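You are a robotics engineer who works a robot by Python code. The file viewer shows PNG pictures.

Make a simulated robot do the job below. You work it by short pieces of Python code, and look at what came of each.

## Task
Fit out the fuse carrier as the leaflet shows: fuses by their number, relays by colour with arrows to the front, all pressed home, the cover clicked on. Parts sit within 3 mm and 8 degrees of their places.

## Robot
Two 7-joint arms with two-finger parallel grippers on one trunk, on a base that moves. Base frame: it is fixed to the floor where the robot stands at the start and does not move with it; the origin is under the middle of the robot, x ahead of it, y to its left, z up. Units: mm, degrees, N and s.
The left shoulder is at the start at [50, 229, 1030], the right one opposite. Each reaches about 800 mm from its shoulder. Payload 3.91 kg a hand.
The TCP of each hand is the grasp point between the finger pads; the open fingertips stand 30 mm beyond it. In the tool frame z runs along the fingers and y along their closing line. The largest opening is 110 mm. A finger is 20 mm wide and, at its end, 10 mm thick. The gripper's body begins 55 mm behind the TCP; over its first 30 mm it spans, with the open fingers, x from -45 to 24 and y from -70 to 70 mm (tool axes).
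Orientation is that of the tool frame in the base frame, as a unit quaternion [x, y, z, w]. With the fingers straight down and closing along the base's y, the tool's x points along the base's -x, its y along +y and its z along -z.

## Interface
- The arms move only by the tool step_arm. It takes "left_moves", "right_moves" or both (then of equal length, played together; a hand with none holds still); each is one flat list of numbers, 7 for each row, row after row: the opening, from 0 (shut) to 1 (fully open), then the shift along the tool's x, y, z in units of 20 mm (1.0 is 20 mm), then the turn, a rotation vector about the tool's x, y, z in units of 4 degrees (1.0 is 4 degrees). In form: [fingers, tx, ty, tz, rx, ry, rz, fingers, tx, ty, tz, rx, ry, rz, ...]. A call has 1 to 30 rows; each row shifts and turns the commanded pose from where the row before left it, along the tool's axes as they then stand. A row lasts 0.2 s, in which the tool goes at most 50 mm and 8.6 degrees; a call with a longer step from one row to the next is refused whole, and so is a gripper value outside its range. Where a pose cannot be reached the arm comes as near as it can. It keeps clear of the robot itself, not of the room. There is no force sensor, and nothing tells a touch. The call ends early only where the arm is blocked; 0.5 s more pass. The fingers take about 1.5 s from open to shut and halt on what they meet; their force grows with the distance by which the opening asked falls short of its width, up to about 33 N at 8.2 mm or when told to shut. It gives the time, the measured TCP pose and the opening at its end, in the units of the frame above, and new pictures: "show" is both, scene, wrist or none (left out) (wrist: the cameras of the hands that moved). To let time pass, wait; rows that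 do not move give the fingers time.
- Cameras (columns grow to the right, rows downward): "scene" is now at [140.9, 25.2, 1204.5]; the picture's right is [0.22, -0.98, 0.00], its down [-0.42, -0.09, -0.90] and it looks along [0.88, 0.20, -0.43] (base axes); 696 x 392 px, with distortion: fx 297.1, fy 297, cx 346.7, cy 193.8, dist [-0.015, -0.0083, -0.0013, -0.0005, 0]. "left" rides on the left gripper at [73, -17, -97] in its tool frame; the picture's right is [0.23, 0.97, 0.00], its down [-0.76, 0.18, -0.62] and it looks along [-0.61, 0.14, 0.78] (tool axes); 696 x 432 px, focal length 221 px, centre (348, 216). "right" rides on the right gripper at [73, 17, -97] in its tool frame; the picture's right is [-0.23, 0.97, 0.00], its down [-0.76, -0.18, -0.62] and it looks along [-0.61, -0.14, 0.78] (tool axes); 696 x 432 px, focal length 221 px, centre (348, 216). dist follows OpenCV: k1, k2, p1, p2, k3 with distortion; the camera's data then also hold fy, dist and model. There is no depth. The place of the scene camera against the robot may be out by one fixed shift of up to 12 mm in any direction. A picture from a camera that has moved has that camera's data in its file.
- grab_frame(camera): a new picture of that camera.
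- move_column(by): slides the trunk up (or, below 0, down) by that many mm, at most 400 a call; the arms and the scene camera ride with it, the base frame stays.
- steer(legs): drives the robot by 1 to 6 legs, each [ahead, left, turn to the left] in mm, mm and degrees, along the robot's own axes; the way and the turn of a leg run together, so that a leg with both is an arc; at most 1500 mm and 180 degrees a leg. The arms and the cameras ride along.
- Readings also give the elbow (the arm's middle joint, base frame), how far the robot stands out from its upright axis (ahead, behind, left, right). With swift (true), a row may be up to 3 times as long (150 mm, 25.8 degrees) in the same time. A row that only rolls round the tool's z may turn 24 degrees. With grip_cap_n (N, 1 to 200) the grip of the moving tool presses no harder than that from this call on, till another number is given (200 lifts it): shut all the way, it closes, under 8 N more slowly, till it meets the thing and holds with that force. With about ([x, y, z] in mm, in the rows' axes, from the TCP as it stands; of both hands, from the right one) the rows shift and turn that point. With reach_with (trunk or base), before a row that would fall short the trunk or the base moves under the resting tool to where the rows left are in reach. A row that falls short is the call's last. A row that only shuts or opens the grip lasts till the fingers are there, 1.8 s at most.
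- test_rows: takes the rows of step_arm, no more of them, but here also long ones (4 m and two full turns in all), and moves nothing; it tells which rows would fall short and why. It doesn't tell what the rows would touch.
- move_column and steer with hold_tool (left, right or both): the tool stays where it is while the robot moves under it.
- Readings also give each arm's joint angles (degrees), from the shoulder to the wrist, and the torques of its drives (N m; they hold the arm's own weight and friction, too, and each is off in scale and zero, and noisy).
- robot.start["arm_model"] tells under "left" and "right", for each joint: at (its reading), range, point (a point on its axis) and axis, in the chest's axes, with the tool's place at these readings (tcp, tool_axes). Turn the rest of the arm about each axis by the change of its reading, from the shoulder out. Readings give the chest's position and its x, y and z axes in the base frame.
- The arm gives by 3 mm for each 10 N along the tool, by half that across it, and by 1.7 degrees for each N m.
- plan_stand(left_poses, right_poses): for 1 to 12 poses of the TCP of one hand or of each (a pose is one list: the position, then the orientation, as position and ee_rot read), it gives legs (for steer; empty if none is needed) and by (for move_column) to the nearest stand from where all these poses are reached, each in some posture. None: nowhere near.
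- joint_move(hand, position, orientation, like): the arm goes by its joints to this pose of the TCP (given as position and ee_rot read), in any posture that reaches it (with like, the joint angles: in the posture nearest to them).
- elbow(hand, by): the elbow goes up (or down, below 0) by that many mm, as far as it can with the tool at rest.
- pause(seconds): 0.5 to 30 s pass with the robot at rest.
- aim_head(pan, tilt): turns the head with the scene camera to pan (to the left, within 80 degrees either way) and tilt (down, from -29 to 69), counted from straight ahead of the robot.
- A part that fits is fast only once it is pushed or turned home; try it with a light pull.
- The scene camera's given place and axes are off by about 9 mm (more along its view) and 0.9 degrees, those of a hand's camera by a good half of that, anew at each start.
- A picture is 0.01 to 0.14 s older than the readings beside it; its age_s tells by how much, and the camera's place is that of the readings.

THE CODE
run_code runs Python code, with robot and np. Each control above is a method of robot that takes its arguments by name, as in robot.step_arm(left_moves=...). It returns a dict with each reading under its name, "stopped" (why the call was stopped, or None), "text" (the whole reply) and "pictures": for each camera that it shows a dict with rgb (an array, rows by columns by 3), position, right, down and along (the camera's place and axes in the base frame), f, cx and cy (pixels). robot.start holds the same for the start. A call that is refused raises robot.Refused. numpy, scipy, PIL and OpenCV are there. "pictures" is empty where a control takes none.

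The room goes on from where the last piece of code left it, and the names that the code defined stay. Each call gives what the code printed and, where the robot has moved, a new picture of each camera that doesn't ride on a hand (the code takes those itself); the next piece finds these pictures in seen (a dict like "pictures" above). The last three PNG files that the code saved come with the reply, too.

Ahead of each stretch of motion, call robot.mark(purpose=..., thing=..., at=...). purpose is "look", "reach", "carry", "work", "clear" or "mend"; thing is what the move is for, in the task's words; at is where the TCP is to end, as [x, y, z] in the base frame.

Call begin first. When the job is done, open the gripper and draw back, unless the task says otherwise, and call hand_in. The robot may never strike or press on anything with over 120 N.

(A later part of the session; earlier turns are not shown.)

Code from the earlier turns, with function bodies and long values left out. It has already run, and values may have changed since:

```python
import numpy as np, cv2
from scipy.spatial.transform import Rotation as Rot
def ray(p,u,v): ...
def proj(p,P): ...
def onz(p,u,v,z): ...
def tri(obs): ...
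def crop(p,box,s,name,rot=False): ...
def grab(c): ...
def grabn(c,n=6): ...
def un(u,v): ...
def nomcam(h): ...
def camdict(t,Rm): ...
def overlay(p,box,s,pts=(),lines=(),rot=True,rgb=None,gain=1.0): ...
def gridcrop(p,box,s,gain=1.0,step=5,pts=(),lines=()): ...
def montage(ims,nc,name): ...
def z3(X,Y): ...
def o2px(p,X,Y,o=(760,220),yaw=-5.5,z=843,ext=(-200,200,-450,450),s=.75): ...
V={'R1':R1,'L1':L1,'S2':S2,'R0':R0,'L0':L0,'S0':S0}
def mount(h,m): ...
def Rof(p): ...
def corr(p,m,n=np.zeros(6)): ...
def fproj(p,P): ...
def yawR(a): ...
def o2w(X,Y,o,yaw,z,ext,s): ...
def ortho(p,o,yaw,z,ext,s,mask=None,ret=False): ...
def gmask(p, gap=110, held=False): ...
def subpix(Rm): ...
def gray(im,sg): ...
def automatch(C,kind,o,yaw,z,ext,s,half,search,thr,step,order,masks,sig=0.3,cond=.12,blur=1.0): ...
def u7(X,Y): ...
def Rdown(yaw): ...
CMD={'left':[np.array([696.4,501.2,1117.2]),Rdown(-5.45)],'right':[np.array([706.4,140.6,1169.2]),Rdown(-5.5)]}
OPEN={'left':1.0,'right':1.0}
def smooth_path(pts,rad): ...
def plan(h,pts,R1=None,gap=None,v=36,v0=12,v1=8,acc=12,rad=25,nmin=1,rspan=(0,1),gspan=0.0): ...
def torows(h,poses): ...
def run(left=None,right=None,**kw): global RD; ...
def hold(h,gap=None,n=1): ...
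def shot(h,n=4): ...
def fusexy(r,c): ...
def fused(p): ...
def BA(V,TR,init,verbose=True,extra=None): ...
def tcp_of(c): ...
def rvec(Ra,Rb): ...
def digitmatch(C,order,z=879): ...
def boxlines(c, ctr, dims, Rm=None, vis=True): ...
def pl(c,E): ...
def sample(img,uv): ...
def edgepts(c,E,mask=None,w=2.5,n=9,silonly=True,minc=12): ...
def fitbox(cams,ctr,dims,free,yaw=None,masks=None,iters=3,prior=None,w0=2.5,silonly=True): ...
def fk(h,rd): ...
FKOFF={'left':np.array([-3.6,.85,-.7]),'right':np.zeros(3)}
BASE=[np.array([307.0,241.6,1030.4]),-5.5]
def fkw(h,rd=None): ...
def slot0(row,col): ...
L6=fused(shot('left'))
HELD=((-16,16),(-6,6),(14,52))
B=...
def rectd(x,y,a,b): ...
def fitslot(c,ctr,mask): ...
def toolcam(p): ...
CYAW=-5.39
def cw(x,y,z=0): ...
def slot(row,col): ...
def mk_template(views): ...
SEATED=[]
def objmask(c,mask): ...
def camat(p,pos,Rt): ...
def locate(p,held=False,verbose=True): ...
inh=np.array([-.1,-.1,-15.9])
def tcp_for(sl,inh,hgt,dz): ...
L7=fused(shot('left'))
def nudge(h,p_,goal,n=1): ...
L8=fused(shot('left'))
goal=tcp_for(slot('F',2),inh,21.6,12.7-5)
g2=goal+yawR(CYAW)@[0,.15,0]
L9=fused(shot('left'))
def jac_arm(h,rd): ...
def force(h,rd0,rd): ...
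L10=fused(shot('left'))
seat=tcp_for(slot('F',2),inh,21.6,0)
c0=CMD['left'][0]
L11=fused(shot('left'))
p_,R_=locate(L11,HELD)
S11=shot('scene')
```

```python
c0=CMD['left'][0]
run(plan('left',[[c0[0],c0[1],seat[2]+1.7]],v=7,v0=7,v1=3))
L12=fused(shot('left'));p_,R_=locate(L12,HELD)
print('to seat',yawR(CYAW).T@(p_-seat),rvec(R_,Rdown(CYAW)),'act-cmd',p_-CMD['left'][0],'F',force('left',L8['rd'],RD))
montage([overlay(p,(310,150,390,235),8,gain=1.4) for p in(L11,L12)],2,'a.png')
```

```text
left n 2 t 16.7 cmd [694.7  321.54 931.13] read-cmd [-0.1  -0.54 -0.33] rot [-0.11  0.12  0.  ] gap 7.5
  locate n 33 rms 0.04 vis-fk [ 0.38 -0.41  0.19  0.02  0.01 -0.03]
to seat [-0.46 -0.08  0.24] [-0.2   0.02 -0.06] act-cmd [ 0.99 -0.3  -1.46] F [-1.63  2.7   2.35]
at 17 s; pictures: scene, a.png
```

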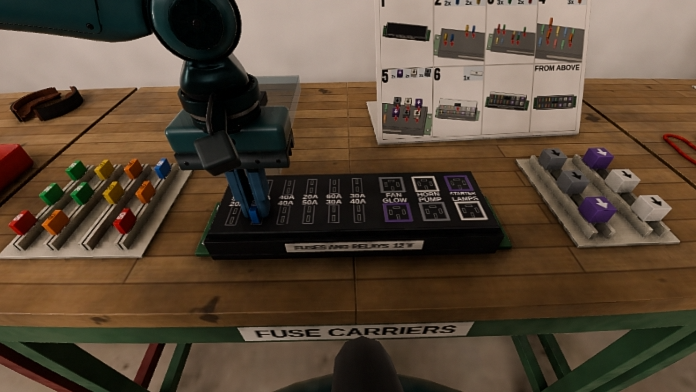

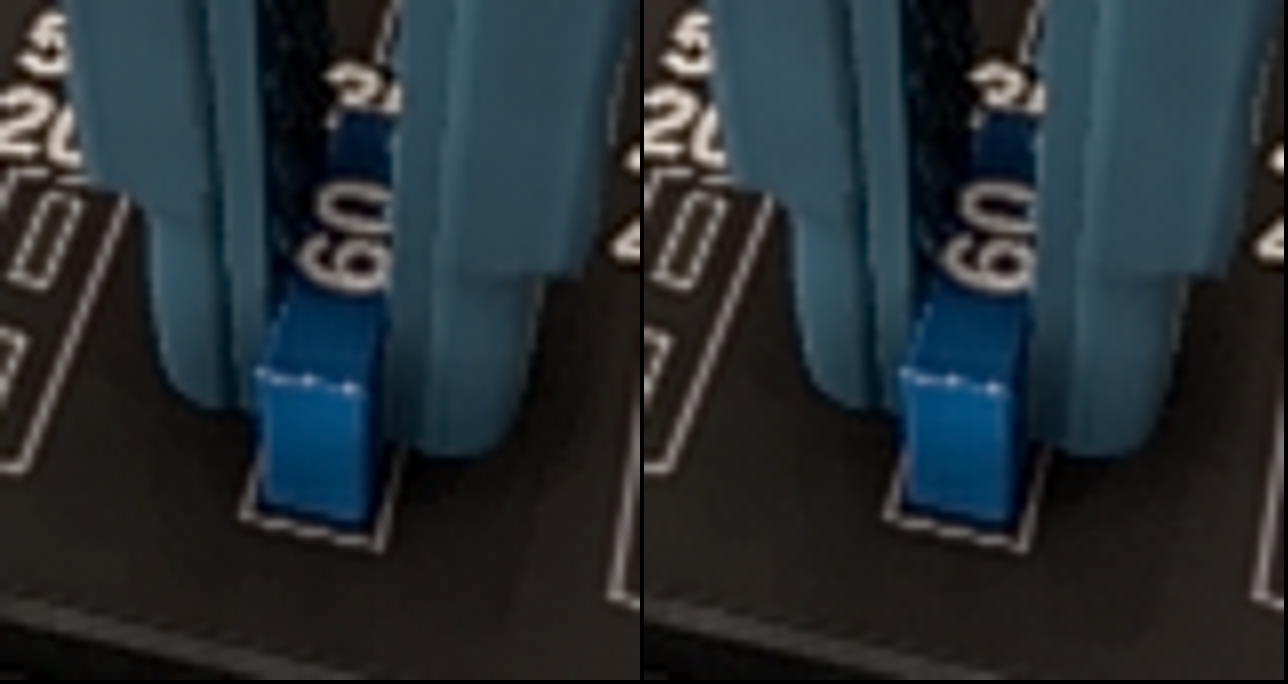

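```python
def edge_x(p,z,x0,x1,ys,sign):
    hc=toolcam(p);xs=np.arange(x0,x1,.1);img=p['rgb'].astype(np.float32)
    pr=np.mean([sample(img,fproj(hc,np.stack([xs,np.full_like(xs,y),np.full_like(xs,z)],1))[None])[0] for y in ys],0)
    ch=pr-pr.mean(1,keepdims=True);ins=ch[-25:].mean(0) if sign>0 else ch[:25].mean(0);out=ch[:15].mean(0) if sign>0 else ch[-15:].mean(0)
    s=(ch-out)@(ins-out)/((ins-out)@(ins-out))
    if sign>0: i=len(s)-1-np.argmax(s[::-1]<.5)
    else: i=np.argmax(s<.5)
    return xs[i]
def fuse_edges(p,zt,x0=0):
    return edge_x(p,zt-21.6,x0-19,x0-9.5,(-1.5,0,1.5),1),edge_x(p,zt,x0+9.5,x0+19,(2,2.5,3),-1)
for p in(L6,L7,L8,L9,L10,L11,L12): print(fuse_edges(p,-16.0))
for name,pt in[('B5',slot('B',5)),('F6',slot('F',6)),('B6',slot('B',6))]:
    ps=[(CMD['left'][0]+[0,0,50],Rdown(CYAW),.2),(pt+[0,0,90],Rdown(CYAW),.2),(pt+[0,0,30],Rdown(CYAW),.2)]
    pr=[(np.array([690,0,1100.]),Rdown(CYAW),.4),(np.array([668,-138,1000.]),Rdown(CYAW),.4),(np.array([668,-138,900.]),Rdown(CYAW),.4)]
    print(name,robot.test_rows(left_moves=torows('left',ps),right_moves=torows('right',pr))['text'])
```

```text
(np.float64(-13.799999999999926), np.float64(13.999999999999984))
(np.float64(-13.899999999999928), np.float64(13.899999999999984))
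(np.float64(-13.999999999999929), np.float64(13.899999999999984))
(np.float64(-13.899999999999928), np.float64(13.999999999999984))
(np.float64(-13.899999999999928), np.float64(13.399999999999986))
(np.float64(-13.899999999999928), np.float64(13.399999999999986))
(np.float64(-13.899999999999928), np.float64(13.299999999999986))
B5 left hand would fall short: row 2, 3 (row 2: joint 1, 2 at its end (1 is at the shoulder); short by 89.0 mm and 0.0 degrees; the last pose is in reach with the trunk moved by 50.0 mm; with reach_with the robot looks for a place from which the rows are in reach)
F6 left hand would fall short: row 2, 3 (row 2: joint 1, 2 at its end (1 is at the shoulder); short by 105.0 mm and 0.0 degrees; the last pose is in reach with the trunk moved by 50.0 mm; with reach_with the robot looks for a place from which the rows are in reach)
B6 left hand would fall short: row 2, 3 (row 2: joint 1, 2 at its end (1 is at the shoulder); short by 118.0 mm and 0.0 degrees; the last pose is in reach with the trunk moved by 50.0 mm; with reach_with the robot looks for a place from which the rows are in reach)
at 17 s; pictures: scene
```

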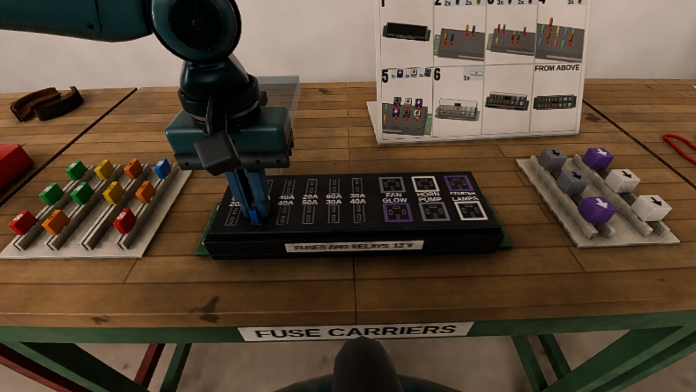

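```python
def fkq(h,q,full=False):
    m=robot.start['arm_model'][h];q=np.radians(np.array(q)-m['at']);Rm=np.eye(3);t=np.zeros(3);A=[];O=[]
    for i in range(7):
        a=Rm@np.array(m['axis'][i]);a/=np.linalg.norm(a);o=Rm@np.array(m['point'][i])+t;A.append(a);O.append(o)
        Q=Rot.from_rotvec(a*q[i]).as_matrix();Rm=Q@Rm;t=Q@(t-o)+o
    W=yawR(BASE[1]);w=lambda p:W@p+BASE[0]+FKOFF[h]
    out=(w(Rm@np.array(m['tcp'])+t),W@Rm@np.array(m['tool_axes']).T)
    return out+(np.array([w(o) for o in O]),np.array(A)@W.T) if full else out
def iks(h,pos,Rt,n=40,seed=0,dz=0):
    rg=np.array(robot.start['arm_model'][h]['range']);rs=np.random.RandomState(seed);out=[]
    for k in range(n):
        q=rs.uniform(rg[:,0],rg[:,1])
        for it in range(60):
            p,Rm,O,A=fkq(h,q,True);e=np.r_[(pos-[0,0,dz]-p)/300,Rot.from_matrix(Rt@Rm.T).as_rotvec()]
            if np.abs(e).max()<1e-3: break
            J=np.c_[np.cross(A,p-O)/300,A].T;dq=J.T@np.linalg.solve(J@J.T+2e-3*np.eye(6),e);dq*=min(1,.5/np.abs(dq).max())
            q=np.clip(q+np.degrees(dq),rg[:,0],rg[:,1])
        else: continue
        out.append((np.minimum(q-rg[:,0],rg[:,1]-q).min(),q,O[3]))
    return out
np.set_printoptions(precision=1,suppress=True,linewidth=160)
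for name,pt in[('tray03',fusexy(0,3)+[0,0,16]),('tray00',fusexy(0,0)+[0,0,16]),('tray20',fusexy(2,0)+[0,0,16]),('tray23',fusexy(2,3)+[0,0,16]),('F1',slot('F',1)+[0,0,90]),('F6',slot('F',6)+[0,0,90]),('B6',slot('B',6)+[0,0,35])]:
    S=iks('left',pt,Rdown(CYAW),60);print(name)
    for br in(0,1):
        for wb in(0,1):
            T=[s for s in S if (s[1][1]>90)==br and (s[1][5]>0)==wb]
            if T:
                b=max(T,key=lambda s:s[0]);print('   flip',br,'wrist',wb,len(T),'margin %.0f'%b[0],b[1],b[2],'elbow z',round(min(s[2][2] for s in T)),round(max(s[2][2] for s in T)))
```

```text
tray03
   flip 0 wrist 0 8 margin 16 [ 133.1   63.7 -131.2  114.9  105.6  -81.6   43.5] [ 519.7  724.2 1123.1] elbow z 959 1252
   flip 0 wrist 1 14 margin 25 [ 126.1   65.9 -122.4  114.9  -76.8   85.4 -135.5] [ 522.   728.9 1104.6] elbow z 959 1259
   flip 1 wrist 0 7 margin 24 [-35.1 123.2  32.5 114.9 111.9 -72.9  40.5] [ 515.3  707.  1166.1] elbow z 1078 1262
   flip 1 wrist 1 2 margin 0 [ -23.2  147.     6.6  114.9  -44.1   51.1 -155.9] [ 511.8  620.2 1261.9] elbow z 1262 1262
tray00
   flip 0 wrist 0 13 margin 16 [ 96.1  82.2 -86.8 100.4  92.5 -99.   18.5] [ 465.2  762.8 1037.3] elbow z 961 1204
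   flip 0 wrist 1 19 margin 18 [132.3  -4.6 127.4 100.4  46.6  58.6 111.8] [ 610.8  433.6 1229.6] elbow z 961 1264
   flip 1 wrist 0 9 margin 30 [-24.9 106.1  23.2 100.4 103.9 -84.9  16.5] [ 459.2  754.6 1106.7] elbow z 1050 1262
   flip 1 wrist 1 5 margin 1 [ -16.4  124.8   -1.2  100.4  -58.2   66.9 -171.3] [ 468.3  712.7 1193.3] elbow z 1050 1262
tray20
   flip 0 wrist 0 10 margin 20 [ 114.5   -3.4  119.4   69.3 -123.8  -75.5  -54.9] [ 660.3  437.4 1149.7] elbow z 966 1150
   flip 0 wrist 1 14 margin 20 [118.6  -0.8 126.6  69.3  48.4  71.5 128.2] [ 653.2  450.9 1167.5] elbow z 966 1205
   flip 1 wrist 0 8 margin 15 [-50.6 131.2  30.   69.3 124.2 -75.2   2.7] [ 570.8  674.4 1150.7] elbow z 1094 1200
   flip 1 wrist 1 2 margin 0 [-45.  144.1   6.1  69.3 -32.4  65.5 172. ] [ 583.9  626.6 1193.9] elbow z 1194 1200
tray23
   flip 0 wrist 0 9 margin 25 [ 117.4   47.3 -121.7   84.6  109.3  -81.5   30.8] [ 597.5  661.6 1122.8] elbow z 963 1123
   flip 0 wrist 1 14 margin 23 [ 116.4   47.7 -120.    84.6  -71.6   82.3 -149. ] [ 597.8  663.  1119. ] elbow z 963 1216
   flip 1 wrist 0 3 margin 8 [-52.4 139.   40.2  84.5 121.  -72.4  26.4] [ 594.2  639.  1165.6] elbow z 1111 1186
   flip 1 wrist 1 2 margin 0 [ -45.9  147.    25.4   84.5  -46.    64.6 -160. ] [ 592.4  607.1 1200.8] elbow z 1201 1201
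F1
   flip 0 wrist 0 6 margin 22 [120.   42.1 -98.2 112.8 115.  -92.8  69.7] [ 604.8  637.6 1148.8] elbow z 1041 1149
   flip 0 wrist 1 10 margin 21 [ 117.7   42.3  -95.4  112.7  -66.1   94.4 -109.5] [ 608.5  638.1 1140.6] elbow z 1041 1296
   flip 1 wrist 0 6 margin 1 [-35.9 146.1  52.2 112.8 129.9 -74.8  58.3] [ 555.5  608.9 1238.2] elbow z 1128 1244
   flip 1 wrist 1 2 margin 7 [ -47.9  140.4   67.2  112.7  -58.6   84.2 -114.9] [ 583.   629.8 1192. ] elbow z 1192 1244
F6
   flip 0 wrist 0 5 margin 17 [107.9  13.5 -84.1  96.7 108.6 -97.6  85.5] [ 669.6  490.5 1125.6] elbow z 1043 1126
   flip 0 wrist 1 12 margin 19 [ 146.2    2.2 -128.1   96.7  -30.2   65.5 -120.2] [ 557.1  444.  1280.6] elbow z 1043 1306
B6
   flip 0 wrist 0 7 margin 22 [102.3  12.2 -89.5  88.6 102.  -93.4  76.9] [ 678.3  482.7 1095.2] elbow z 993 1095
   flip 0 wrist 1 11 margin 19 [  99.7   12.1  -86.2   88.6  -80.6   96.  -102.6] [ 680.8  482.  1082.6] elbow z 993 1267
at 17 s; pictures: none, as the robot has not moved
```

```python
def ikn(h,q,pos,Rt):
    rg=np.array(robot.start['arm_model'][h]['range']);q=np.array(q,float)
    for it in range(200):
        p,Rm,O,A=fkq(h,q,True);e=np.r_[(pos-p)/300,Rot.from_matrix(Rt@Rm.T).as_rotvec()]
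        if np.abs(e).max()<1e-4: break
        J=np.c_[np.cross(A,p-O)/300,A].T;dq=J.T@np.linalg.solve(J@J.T+1e-3*np.eye(6),e);dq*=min(1,.1/np.abs(dq).max());q=np.clip(q+np.degrees(dq),rg[:,0],rg[:,1])
    return q
qa=RD['left_joint angles']
for st in([695,322,1010],[735,500,1000],[735,562,1000],[760,620,1000]):
    q0=qa
    for f in np.linspace(0,1,8): q0=ikn('left',q0,CMD['left'][0]*(1-f)+np.array(st)*f,Rdown(CYAW))
    for en in([849,501,1000],):
        for seed in([117.4,47.3,-121.7,84.6,109.3,-81.5,30.8],[100,50,-100,84.6,100,-90,30.8]):
            q1=ikn('left',seed,np.array(en,float),Rdown(CYAW));print(st,q0,'->',q1)
            for f in(.2,.4,.6,.8):
                p,Rm,O,A=fkq('left',q0*(1-f)+q1*f,True);print('    ',p,'tilt',np.degrees(np.arccos(-Rm[2,2])).round(),'elbow',O[3])
```

```text
[695, 322, 1010] [-44.7 146.7  68.1 108.3 126.7 -84.7  65.9] -> [ 126.    44.2 -118.1   77.3  114.6  -94.2   27.8]
     [ 742.6  546.6 1077.2] tilt 11.0 elbow [ 450.3  703.7 1214.6]
     [ 721.4  677.7 1024.5] tilt 23.0 elbow [ 389.4  764.7 1112.5]
     [759.1 638.5 936.6] tilt 35.0 elbow [ 445.8  768.  1020.6]
     [813.5 528.8 926.8] tilt 29.0 elbow [ 550.7  721.8 1037.6]
[695, 322, 1010] [-44.7 146.7  68.1 108.3 126.7 -84.7  65.9] -> [ 112.7   47.1  -96.1   77.3  102.8 -103.7   31.1]
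     [ 744.8  539.4 1082.5] tilt 12.0 elbow [ 458.5  700.2 1215.6]
     [ 720.2  683.3 1044. ] tilt 18.0 elbow [ 394.2  761.6 1122. ]
     [748.2 673.7 955.3] tilt 27.0 elbow [ 436.2  770.2 1025.5]
     [808.8 571.6 935.3] tilt 24.0 elbow [ 538.6  729.5 1017.5]
[735, 500, 1000] [-41.  121.2  58.7 106.9 115.9 -95.   42.5] -> [ 126.    44.2 -118.1   77.3  114.6  -94.2   27.8]
     [722.4 632.6 997.2] tilt 10.0 elbow [ 433.8  757.6 1118.2]
     [724.7 658.4 935.6] tilt 25.0 elbow [ 423.3  772.4 1036.2]
     [769.4 585.1 896.5] tilt 34.0 elbow [491.3 751.4 992.8]
     [814.7 501.9 917.7] tilt 25.0 elbow [ 572.8  705.  1040. ]
[735, 500, 1000] [-41.  121.2  58.7 106.9 115.9 -95.   42.5] -> [ 112.7   47.1  -96.1   77.3  102.8 -103.7   31.1]
     [ 724.4  634.5 1006.2] tilt 7.0 elbow [ 437.8  755.8 1121.1]
     [720.9 678.3 952.8] tilt 19.0 elbow [ 421.   772.6 1043.2]
     [761.8 627.  909.1] tilt 27.0 elbow [478.  756.2 991. ]
     [813.3 542.4 924.8] tilt 21.0 elbow [ 561.5  713.7 1015.2]
[735, 562, 1000] [ -38.4  113.2   56.5  104.4  111.6 -100.    33.8] -> [ 126.    44.2 -118.1   77.3  114.6  -94.2   27.8]
     [715.4 657.8 976.3] tilt 11.0 elbow [ 428.3  766.6 1085.5]
     [727.2 653.9 916.1] tilt 26.0 elbow [ 434.9  770.  1013.3]
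     [773.7 572.7 890. ] tilt 33.0 elbow [505.5 744.2 986. ]
     [816.3 496.1 918. ] tilt 24.0 elbow [ 579.3  699.4 1041.8]
[735, 562, 1000] [ -38.4  113.2   56.5  104.4  111.6 -100.    33.8] -> [ 112.7   47.1  -96.1   77.3  102.8 -103.7   31.1]
     [716.4 662.6 986. ] tilt 8.0 elbow [ 430.8  765.5 1088.8]
     [722.1 677.5 931.9] tilt 20.0 elbow [ 430.4  771.1 1019.3]
     [766.5 616.  900.7] tilt 27.0 elbow [491.2 749.8 982. ]
     [815.4 535.8 924.5] tilt 21.0 elbow [ 568.4  708.4 1015.6]
[760, 620, 1000] [ -39.3  111.4   55.1   94.2  107.8 -101.9   22.1] -> [ 126.    44.2 -118.1   77.3  114.6  -94.2   27.8]
     [723.5 704.8 965.7] tilt 11.0 elbow [ 428.4  768.  1077.3]
     [733.1 684.3 899.5] tilt 26.0 elbow [ 437.4  769.2 1007.6]
     [781.5 589.8 877.6] tilt 32.0 elbow [508.2 742.5 983.4]
     [822.5 504.2 914.2] tilt 23.0 elbow [ 580.8  698.2 1041.2]
[760, 620, 1000] [ -39.3  111.4   55.1   94.2  107.8 -101.9   22.1] -> [ 112.7   47.1  -96.1   77.3  102.8 -103.7   31.1]
     [723.6 709.5 976.1] tilt 8.0 elbow [ 430.6  767.  1080.6]
     [725.9 708.  916.1] tilt 20.0 elbow [ 432.4  770.5 1013.5]
     [772.  632.9 888.1] tilt 27.0 elbow [493.7 748.2 979. ]
     [820.2 543.5 919.7] tilt 20.0 elbow [ 569.9  707.2 1014.8]
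at 17 s; pictures: none, as the robot has not moved
```

```python
np.set_printoptions(precision=2,suppress=True,linewidth=160)
SEATED.append((slot('F',2),(29.2,8.9,21.6)))
c0=CMD['left'][0].copy();up=np.array([712,385,1055.])
robot.mark(purpose="clear",thing="blue 60 A fuse",at=list(up))
run(hold('left',20)+plan('left',[c0+[0,0,50],up],gap=20,v=42,v0=14,v1=16,acc=16,rad=25))
Lx=fused(shot('left'));locate(Lx)
overlay(Lx,(150,40,450,240),4,gain=1.3,lines=pl(Lx['c'],boxlines(Lx['c'],slot('F',2)+[0,0,21.6],(29.2,8.9,21.6)))).save('a.png')
tg=np.array([846,501,1045.])
robot.mark(purpose="reach",thing="blue 60 A fuse",at=list(fusexy(2,3)+[0,0,16]))
qt=list(map(float,Rot.from_matrix(Rdown(CYAW)).as_quat()))
q1=ikn('left',[122,46,-112,78,110,-95,29],tg,Rdown(CYAW));print(q1)
RD=robot.joint_move(hand='left',position=list(map(float,tg)),orientation=qt,like=list(map(float,q1)))
print(RD['text']);CMD['left']=[tg.copy(),Rdown(CYAW)]
```

```text
left n 7 t 18.8 cmd [ 712.  385. 1055.] read-cmd [1.1 0.4 1.5] rot [-0.22  0.13  0.  ] gap 19.9
  locate n 61 rms 0.06 vis-fk [-0.07 -0.42  0.44 -0.01 -0.01 -0.08]
[ 125.79   43.15 -110.56   72.78  112.94 -102.23   27.53]
clock: 24.9
left_position: [847.4, 500.7, 1045.5]
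left_ee_rot: [0.048, 0.999, -0.001, -0.002]
left_finger_gap: 19.9
left_joint angles: [122.9, 43.7, -105.5, 72.3, 110.2, -104.4, 27.9]
left_joint torques: [12.4, -3.14, 6.23, -1.69, 0.0, -0.12, -0.02]
left_elbow: [596.2, 645.3, 1155.0]
right_position: [706.8, 140.4, 1168.8]
right_ee_rot: [0.048, 0.999, 0.001, 0.0]
right_finger_gap: 110.1
right_joint angles: [129.1, 16.5, -84.8, 72.1, -56.5, 115.0, -114.9]
right_joint torques: [12.2, 0.95, 5.81, -1.62, -0.13, -0.22, -0.02]
right_elbow: [557.4, -82.3, 1222.7]
trunk travel left (down, up): [-250.0, 253.0]
robot x, y, heading: [307.2, 241.8, -5.5]
stands out: [562.0, 295.0, 496.0, 363.0]
chest position: [302.9, 242.5, 1028.8]
chest axes: [[0.9954, -0.0955, -0.0001], [0.0955, 0.9954, 0.0], [0.0001, 0.0, 1.0]]
head pan, tilt: [0.0, 42.0]
at 25 s; pictures: scene, a.png
```

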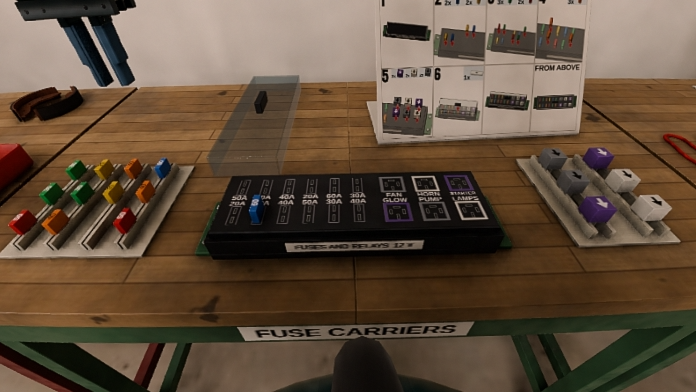

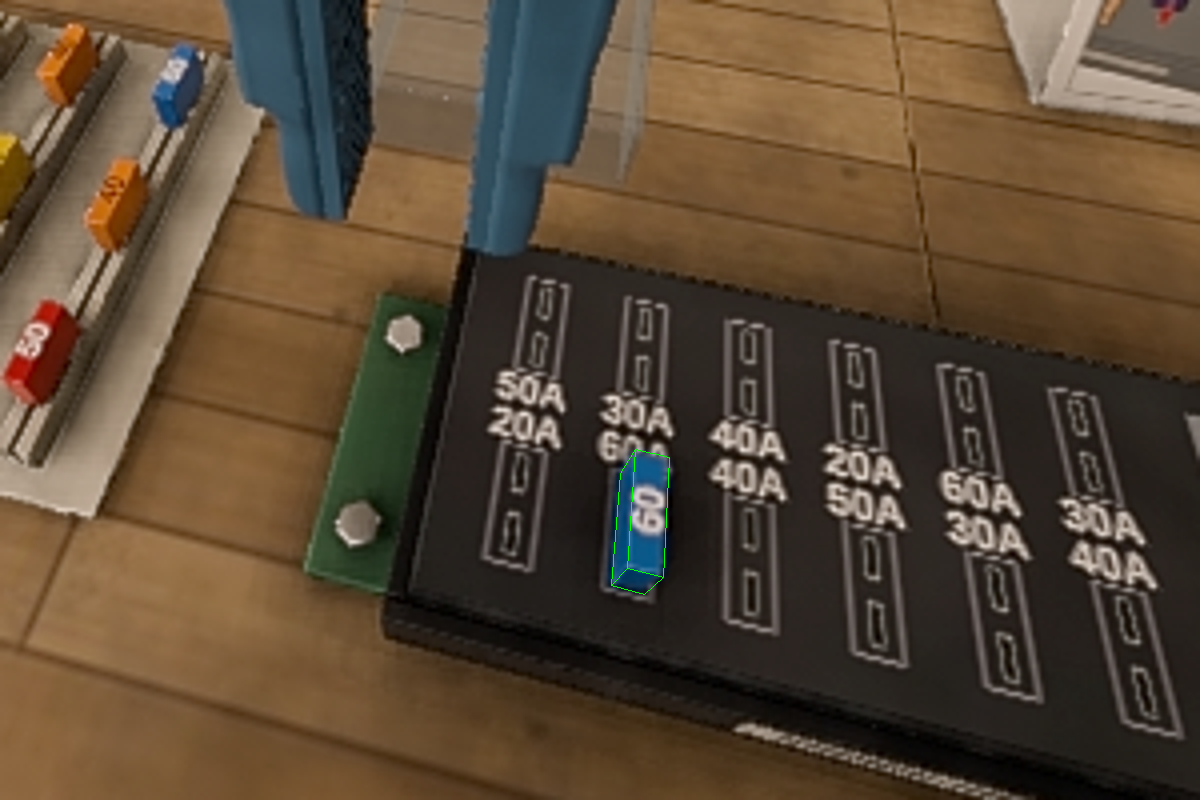

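```python
Ly=fused(shot('left'));print(locate(Ly)[0],fkw('left')[0]);V['Ly']=Ly
def relxy(r,c): return o2w(217+236*c,1133-634-176.5*r,(725,-180),-5.5,882.5,(-105,105,-115,115),3)
REL={(0,0):(667.8,-137.6),(0,1):(661.6,-220),(1,0):(727.4,-143.5),(1,1):(719.5,-222.4),(2,0):(785.8,-147.8),(2,1):(779.6,-228.9)}
g=fusexy(2,3)+[.3,0,15.9]
robot.mark(purpose="reach",thing="blue 60 A fuse",at=list(g))
pr=plan('right',[[690,0,1090],[668,-138,1010]],Rdown(CYAW),gap=42,v=40,v0=12,v1=6,acc=12,rad=80)
pl_=plan('left',[g+[-.8,0,50],g+[-.8,0,0]],v=30,v0=10,v1=4,acc=7,nmin=len(pr))
print(robot.test_rows(left_moves=torows('left',pl_),right_moves=torows('right',pr+[pr[-1]]*(len(pl_)-len(pr))))['text'])
run(pl_,pr)
Lg=fused(shot('left'));R2=fused(shot('right'))
c=corr(Lg,B['M']['left']);c.update(cx=347.5,cy=215.5)
print('fk',fkw('left')[0]-g,'fused',tcp_of(c)[0]-g)
L=[]
for r_ in range(3):
    for c_ in range(4): L+=pl(c,boxlines(c,fusexy(r_,c_),(29.2,8.9,21.6)))
overlay(Lg,(250,60,560,260),4,lines=L).save('a.png')
crop(R2,(0,0,696,432),2,'b.png',True)
```

```text
few matches 0
[ 847.03  501.55 1045.95] [ 847.03  501.55 1045.95]
every row is in reach
left n 11 t 27.4 cmd [848.49 501.03 894.9 ] read-cmd [0.51 1.37 0.2 ] rot [-0.1   0.23 -0.11] gap 19.9
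right n 11 t 27.4 cmd [ 668. -138. 1010.] read-cmd [-1.3 -1.1 -0.8] rot [ 0.11 -0.01 -0.11] gap 41.6
fk [-0.    0.89  0.29] fused [ 0.15  1.31 -0.62]
at 27 s; pictures: scene, a.png, b.png
```

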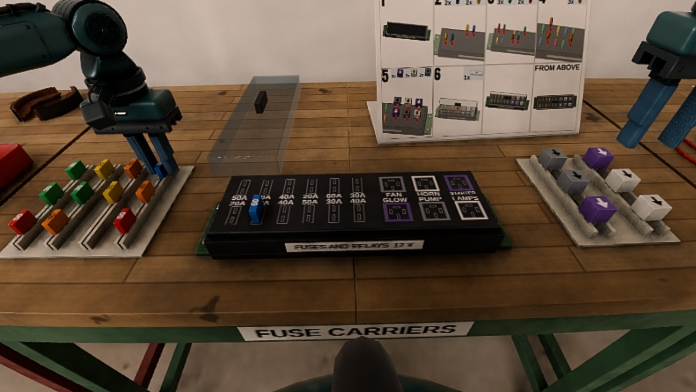

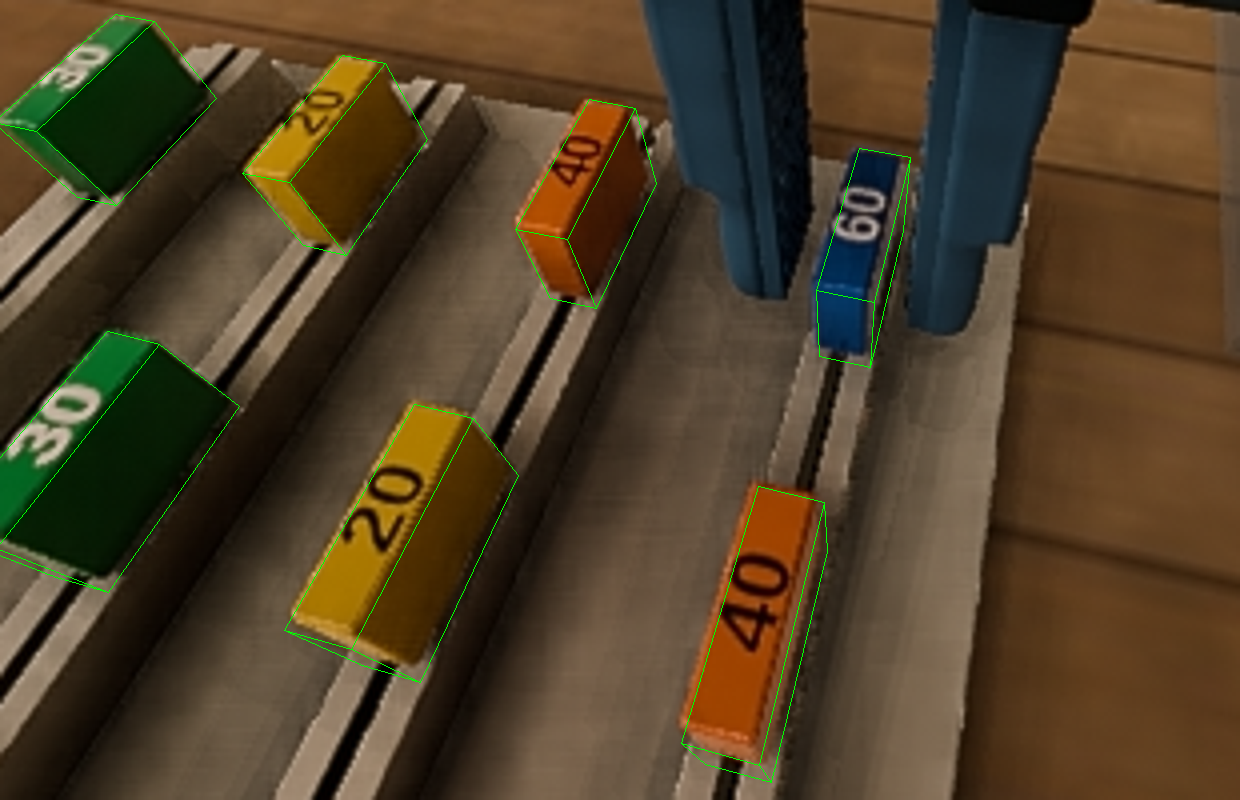

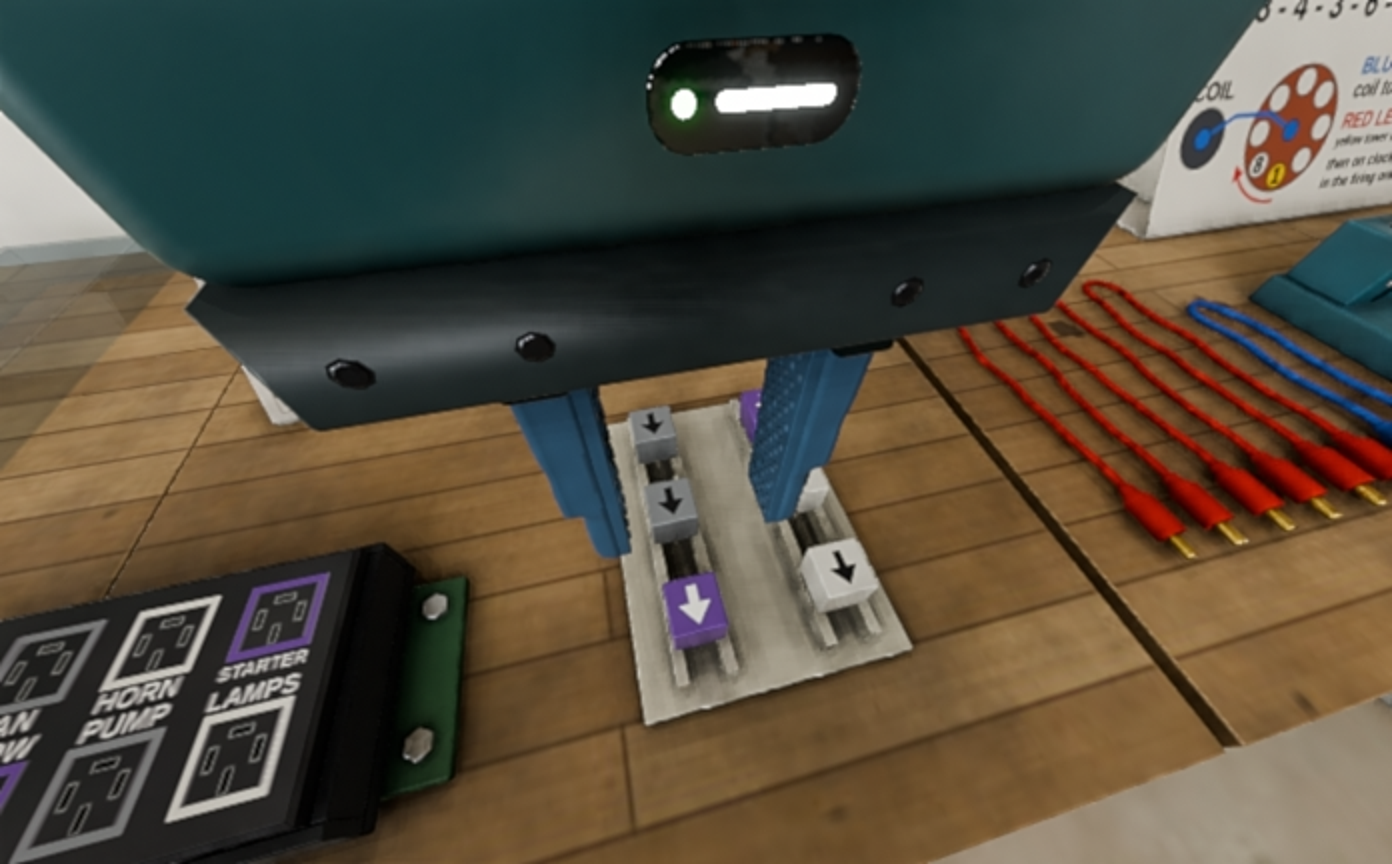

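```python
FD=(29.2,8.9,21.6);BL=12.7
BIAS={'left':np.array([1.0,0,0.]),'right':np.zeros(3)}
ST={}
def est_pose(p):
    c=corr(fused(p),B['M'][p['cam']]);return .6*fkw(p['cam'],p['rd'])[0]+.4*tcp_of(c)[0]
def err_c(p_,goal): return yawR(CYAW).T@(p_-goal)
def fuse_carry(name,row,col,Lg):
    h='left';sl=slot(row,col)
    run(hold(h,0),grip_cap_n=200);assert 6<RD['left_finger_gap']<9.5
    Lc=shot(h);zt=878.8-(est_pose(Lg)[2]+est_pose(Lc)[2])/2-.1
    inh=np.array([.3,0,zt]);goal=tcp_for(sl,inh,21.6,BL+3);end=goal-BIAS[h];p0=CMD[h][0]
    robot.mark(purpose="carry",thing=name,at=list(tcp_for(sl,inh,21.6,0)))
    run(plan(h,[[p0[0],p0[1],983],[end[0],end[1],983],end],Rdown(CYAW),v=40,v0=11,v1=3,acc=8,rad=[45,19]))
    p=fused(shot(h));e=fuse_edges(p,zt);inh[0]=(e[0]+e[1])/2+.33
    p_,R_=locate(p,HELD);BIAS[h]=.5*BIAS[h]+.5*(p_-CMD[h][0])
    print('edges',np.array(e),'inh',inh,'err',err_c(p_,tcp_for(sl,inh,21.6,BL+3)),'rot',rvec(R_,Rdown(CYAW)),'act-cmd',p_-CMD[h][0])
    ST.update(name=name,sl=sl,inh=inh,p=p,free=RD,pics=[p],h=h,hgt=21.6,bl=BL,held=HELD,dims=FD)
def show(name='a.png',box=(305,140,395,235),s=6):
    ims=[]
    for p in ST['pics'][-4:]:
        hc=toolcam(p);ims.append(overlay(p,box,s,gain=1.4,pts=fproj(hc,np.array([ST['inh']+[a*ST['dims'][0]/2,b*ST['dims'][1]/2,-d*ST['dims'][2]] for a,b,d in[(-1,1,0),(-1,-1,0),(1,1,0),(-1,1,1),(-1,-1,1)]]))))
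    montage(ims,2,name)
fuse_carry("blue 60 A fuse",'B',5,Lg);show()
```

```text
left n 1 t 28.2 cmd [848.49 501.03 894.9 ] read-cmd [0.51 1.37 0.2 ] rot [-0.1   0.23 -0.11] gap 7.9
left n 15 t 31.6 cmd [739.49 220.56 945.37] read-cmd [ 0.41  0.24 -0.77] rot [-0.1   0.23 -0.11] gap 7.9
  locate n 55 rms 0.09 vis-fk [ 0.05 -0.03  0.25 -0.    0.03 -0.07]
edges [-12.9  15.1] inh [  1.43   0.   -16.14] err [ 0.25 -0.01 -0.01] rot [-0.15  0.14 -0.21] act-cmd [ 0.12  0.08 -0.01]
at 32 s; pictures: scene, a.png
```

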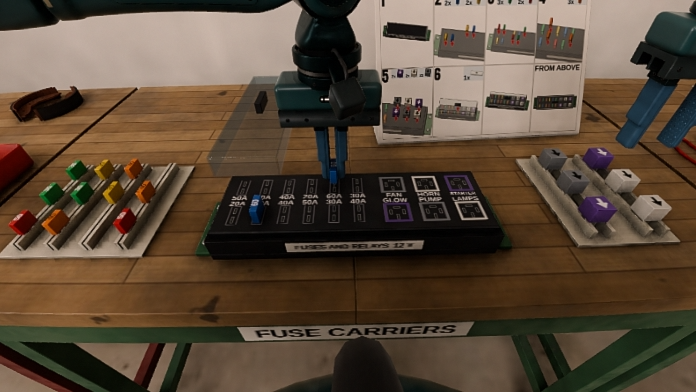

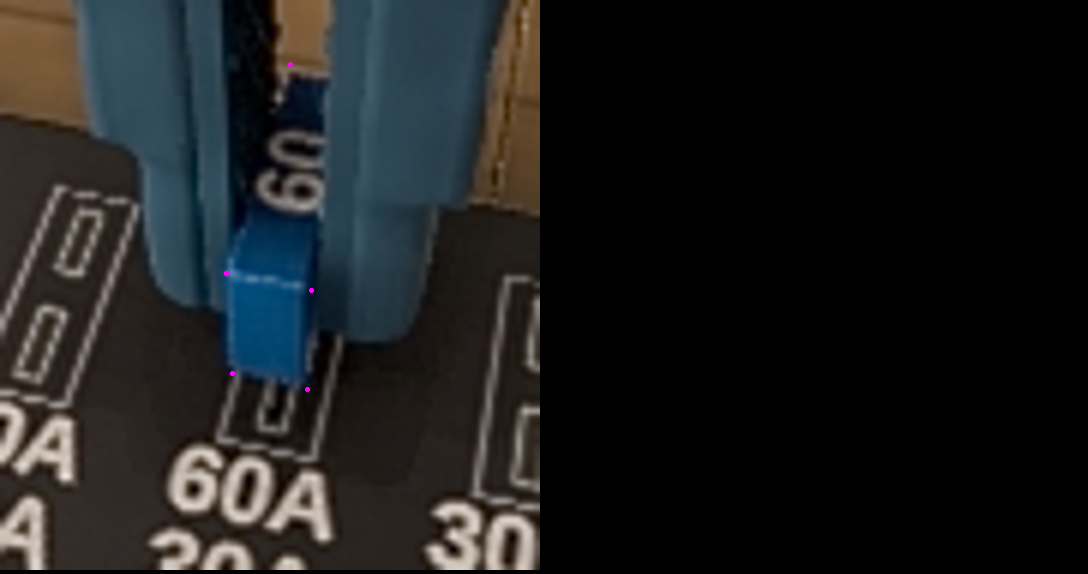

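```python
def measure(tag):
    h=ST['h'];p=fused(shot(h));p_,R_=locate(p,ST['held'],verbose=False);ST['pics'].append(p);ST['p']=p;p['pose']=(p_,R_)
    seat=tcp_for(ST['sl'],ST['inh'],ST['hgt'],0);e=err_c(p_,seat)
    print('  ',tag,'to seat',e,'act-cmd',p_-CMD[h][0],'F',force(h,ST['free'],RD).round(1),'edge',round(ST['edge'](p),2));return p_,e
def insert(press=7.5,pull=1.7,tol=(.6,.45),stage=True):
    h=ST['h'];seat=tcp_for(ST['sl'],ST['inh'],ST['hgt'],0);bl=ST['bl']
    robot.mark(purpose="work",thing=ST['name']+" pressed home",at=list(seat))
    p_=ST['p']['pose'][0];e=err_c(p_,seat)
    for k in range(3):
        if abs(e[0])<tol[0] and abs(e[1])<tol[1]: break
        run(nudge(h,p_,seat+[0,0,bl+max(1.3,e[2]-bl-1.5)]));p_,e=measure('aligned')
    else: raise RuntimeError('not aligned')
    off=CMD[h][0]-p_;base=seat+off
    if stage:
        run([(base+[0,0,bl+d],CMD[h][1],OPEN[h]) for d in(.8,-3.5,-7)]);p_,e=measure('started')
        if e[2]>bl-3.2: raise RuntimeError('did not enter')
        run(plan(h,[base+[0,0,-press]],v=5,v0=4.5,v1=3.5))
    else:
        n=int(np.ceil((bl+press)/5));run([(base+[0,0,d],CMD[h][1],OPEN[h]) for d in np.linspace(bl+.5,-press,n+1)])
    p_,e=measure('pressed');zp=e[2]
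    if e[2]>.8: raise RuntimeError('not home')
    run(plan(h,[[base[0],base[1],p_[2]+off[2]*.5+pull]],v=7,v0=7,v1=3));p_,e=measure('pulled')
    if e[2]-zp>.5: raise RuntimeError('came loose')
    SEATED.append((ST['sl'],ST['dims']))
ST['edge']=lambda p:fuse_edges(p,ST['inh'][2])[0]
insert();show()
```

```text
left n 3 t 32.6 cmd [739.24 220.59 935.38] read-cmd [0.46 0.01 1.72] rot [-0.11  0.12 -0.11] gap 7.9
   started to seat [0.15 0.02 7.27] act-cmd [0.27 0.08 1.56] F [ 0.  -0.1 -2.6] edge -12.9
left n 4 t 33.6 cmd [739.24 220.59 922.18] read-cmd [-0.74 -1.59  6.52] rot [-0.23 -0.1  -0.11] gap 7.9
   pressed to seat [ 0.22  0.15 -0.18] act-cmd [0.35 0.2  7.31] F [  0.1   0.4 -14.7] edge -13.2
left n 2 t 34.2 cmd [739.24 220.59 931.2 ] read-cmd [-0.64 -1.69 -2.4 ] rot [-0.34  0.13 -0.11] gap 7.9
   pulled to seat [ 0.36  0.16 -0.16] act-cmd [ 0.49  0.2  -1.69] F [-0.9  2.4  2. ] edge -13.2
at 34 s; pictures: scene, a.png
```

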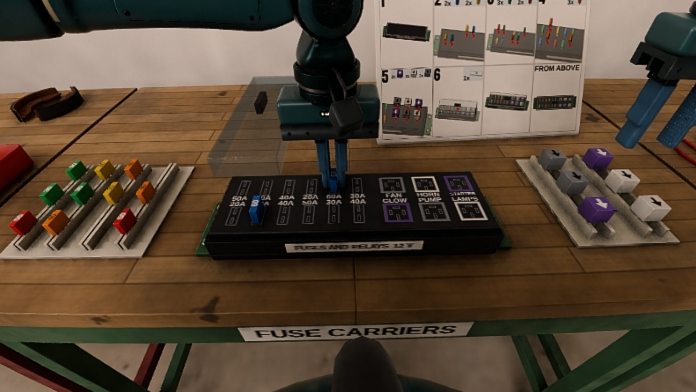

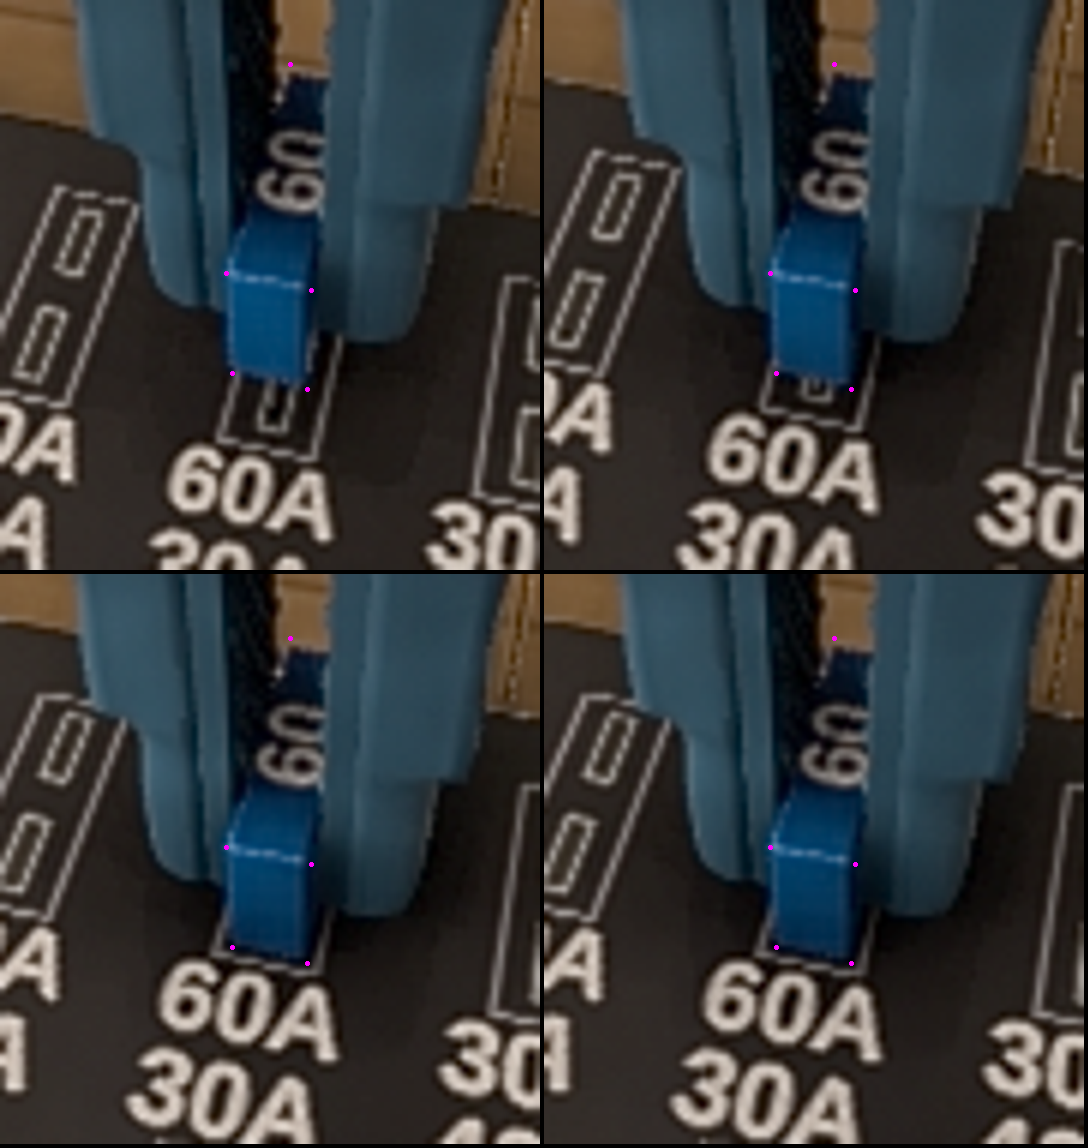

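```python
TRAY={(r_,c_) for r_ in range(3) for c_ in range(4)}-{(0,2),(2,3)}
GB=np.array([.4,.6,0])
def fuse_reach(name,r_,c_):
    global GB
    h='left';c0=CMD[h][0].copy()
    robot.mark(purpose="clear",thing=ST['name'],at=list(c0))
    run(hold(h,20))
    g=fusexy(r_,c_)+[.6,0,15.9];robot.mark(purpose="reach",thing=name,at=list(g));e=g-GB
    run(plan(h,[[c0[0],c0[1],967],[e[0],e[1],967],e],v=42,v0=11,v1=4,acc=9,rad=[17,40]))
    p=fused(shot(h));pe=est_pose(p);GB=.5*GB+.5*(pe-e);c=camat(p,pe,fkw(h)[1])
    x,er,n=fitbox([c],fusexy(r_,c_),(28.4,8.3,21),[0,1]);d=err_c(x[:3],pe)
    print('fuse from TCP',d,'fit',round(er,2),n,'tcp-goal',pe-g)
    L=[]
    for a in TRAY: L+=pl(c,boxlines(c,fusexy(*a),FD))
    overlay(p,(270,130,430,250),5,lines=L).save('g.png');TRAY.discard((r_,c_))
    return p,d
Lg,d=fuse_reach("yellow 20 A fuse",1,2)
```

```text
left n 1 t 34.8 cmd [739.24 220.59 931.2 ] read-cmd [-0.14  1.21 -0.2 ] rot [ 0.23  0.1  -0.11] gap 19.8
left n 15 t 38.1 cmd [794.41 555.7  894.9 ] read-cmd [-0.61 -0.   -2.4 ] rot [ 0.11 -0.01 -0.11] gap 19.8
fuse from TCP [ -0.47   0.54 -13.85] fit 0.46 39 tcp-goal [-0.35  0.21 -2.05]
at 38 s; pictures: scene, g.png
```

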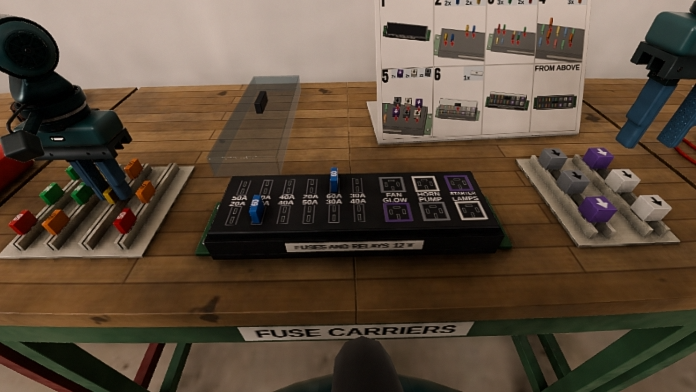

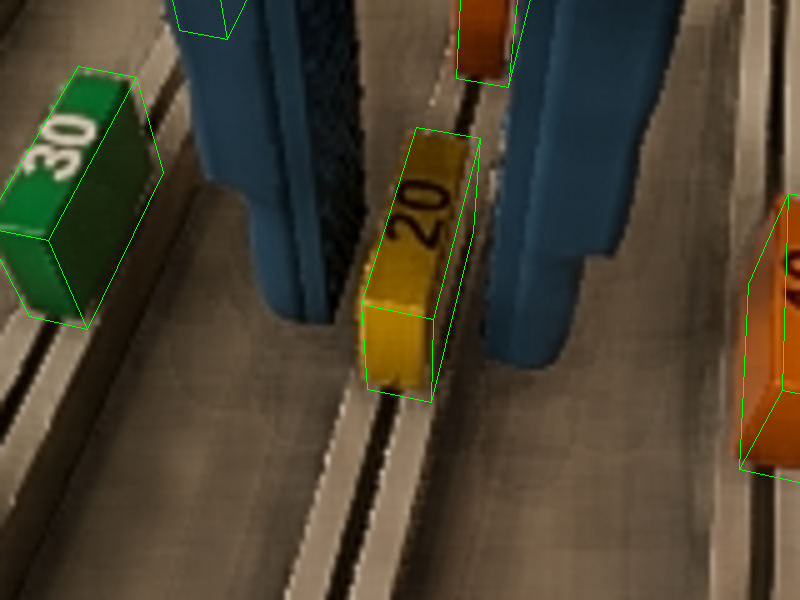

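```python
fuse_carry("yellow 20 A fuse",'B',4,Lg);insert();show()
```

```text
left n 1 t 38.7 cmd [794.41 555.7  894.9 ] read-cmd [-0.61 -0.   -2.4 ] rot [ 0.11 -0.01 -0.11] gap 7.7
left n 15 t 42.0 cmd [742.93 252.38 943.37] read-cmd [ 1.17  1.22 -1.07] rot [ 0.11 -0.01 -0.11] gap 8.0
  locate n 43 rms 0.06 vis-fk [-0.2   0.04 -0.71  0.03  0.06 -0.04]
edges [-14.9  11.9] inh [ -1.17   0.   -14.12] err [-1.04  0.74 -0.6 ] rot [ 0.03 -0.03 -0.11] act-cmd [ 1.05  0.74 -0.6 ]
left n 1 t 42.4 cmd [743.9  251.55 942.26] read-cmd [ 0.2   1.55 -0.16] rot [ 0.24  0.22 -0.11] gap 8.0
   aligned to seat [-0.92  0.27 14.74] act-cmd [0.16 1.09 0.13] F [ 1.7 -1.5 -0.8] edge -14.9
left n 1 t 42.7 cmd [744.8  251.19 941.52] read-cmd [-1.6   1.41  0.78] rot [ 0.25  0.33 -0.11] gap 8.0
   aligned to seat [-0.81  0.01 14.68] act-cmd [-0.65  1.18  0.81] F [ 4.1 -2.4 -3.8] edge -14.8
left n 1 t 43.0 cmd [745.6  251.11 940.85] read-cmd [-2.4   1.09  1.25] rot [0.25 0.45 0.  ] gap 8.0
   aligned to seat [-0.61 -0.47 14.35] act-cmd [-1.3   0.76  1.17] F [ 4.4 -1.2 -2.9] edge -14.8
Traceback (most recent call last):
  File "code39", line 2, in <module>
    fuse_carry("yellow 20 A fuse",'B',4,Lg);insert();show()
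                                            ~~~~~~^^
  File "code37", line 13, in insert
    else: raise RuntimeError('not aligned')
          ^^^^^^^^^^^^^^^^^^^^^^^^^^^^^^^^^
RuntimeError: not aligned
at 43 s; pictures: scene
```

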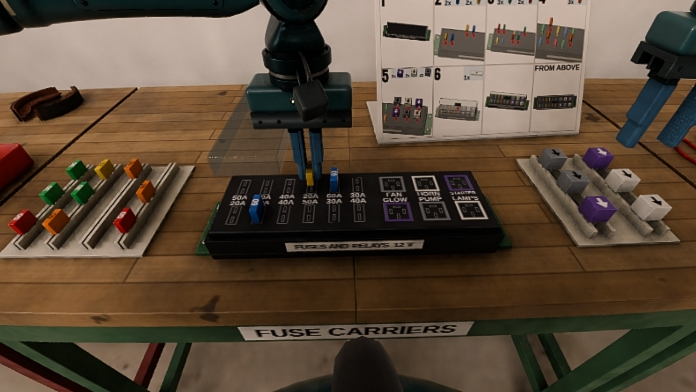

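```python
for p in ST['pics']: print(p['rd']['left_joint angles'],p['rd']['left_joint torques'],p['pose'][0],rvec(p['pose'][1],Rdown(CYAW)),fuse_edges(p,ST['inh'][2]))
show(s=7)
S=shot('scene');gridcrop(S,(285,155,345,210),14,1.6).save('b.png')
```

```text
[115.9, 22.1, -103.7, 96.0, 113.4, -84.5, 69.9] [12.19, 0.72, 6.18, -1.64, 0.02, -0.04, 0.05] [743.99 253.12 942.76] [ 0.03 -0.03 -0.11] (np.float64(-14.899999999999942), np.float64(11.899999999999991))
[115.7, 21.8, -103.7, 95.7, 113.5, -84.7, 69.8] [12.0, 0.41, 6.17, -2.53, -0.18, 0.4, -0.03] [744.07 252.64 942.39] [ 0.13  0.17 -0.11] (np.float64(-14.899999999999942), np.float64(11.999999999999991))
[115.7, 21.7, -103.7, 95.5, 113.6, -84.8, 69.7] [11.15, 0.02, 5.54, -2.88, -0.64, 0.79, -0.03] [744.15 252.37 942.34] [ 0.2   0.25 -0.12] (np.float64(-14.79999999999994), np.float64(11.899999999999991))
[115.6, 21.6, -103.7, 95.3, 113.7, -84.9, 69.6] [11.45, 1.4, 5.61, -2.58, -0.82, 0.59, -0.04] [744.31 251.87 942.01] [ 0.27  0.43 -0.17] (np.float64(-14.79999999999994), np.float64(11.799999999999992))
at 43 s; pictures: a.png, b.png
```

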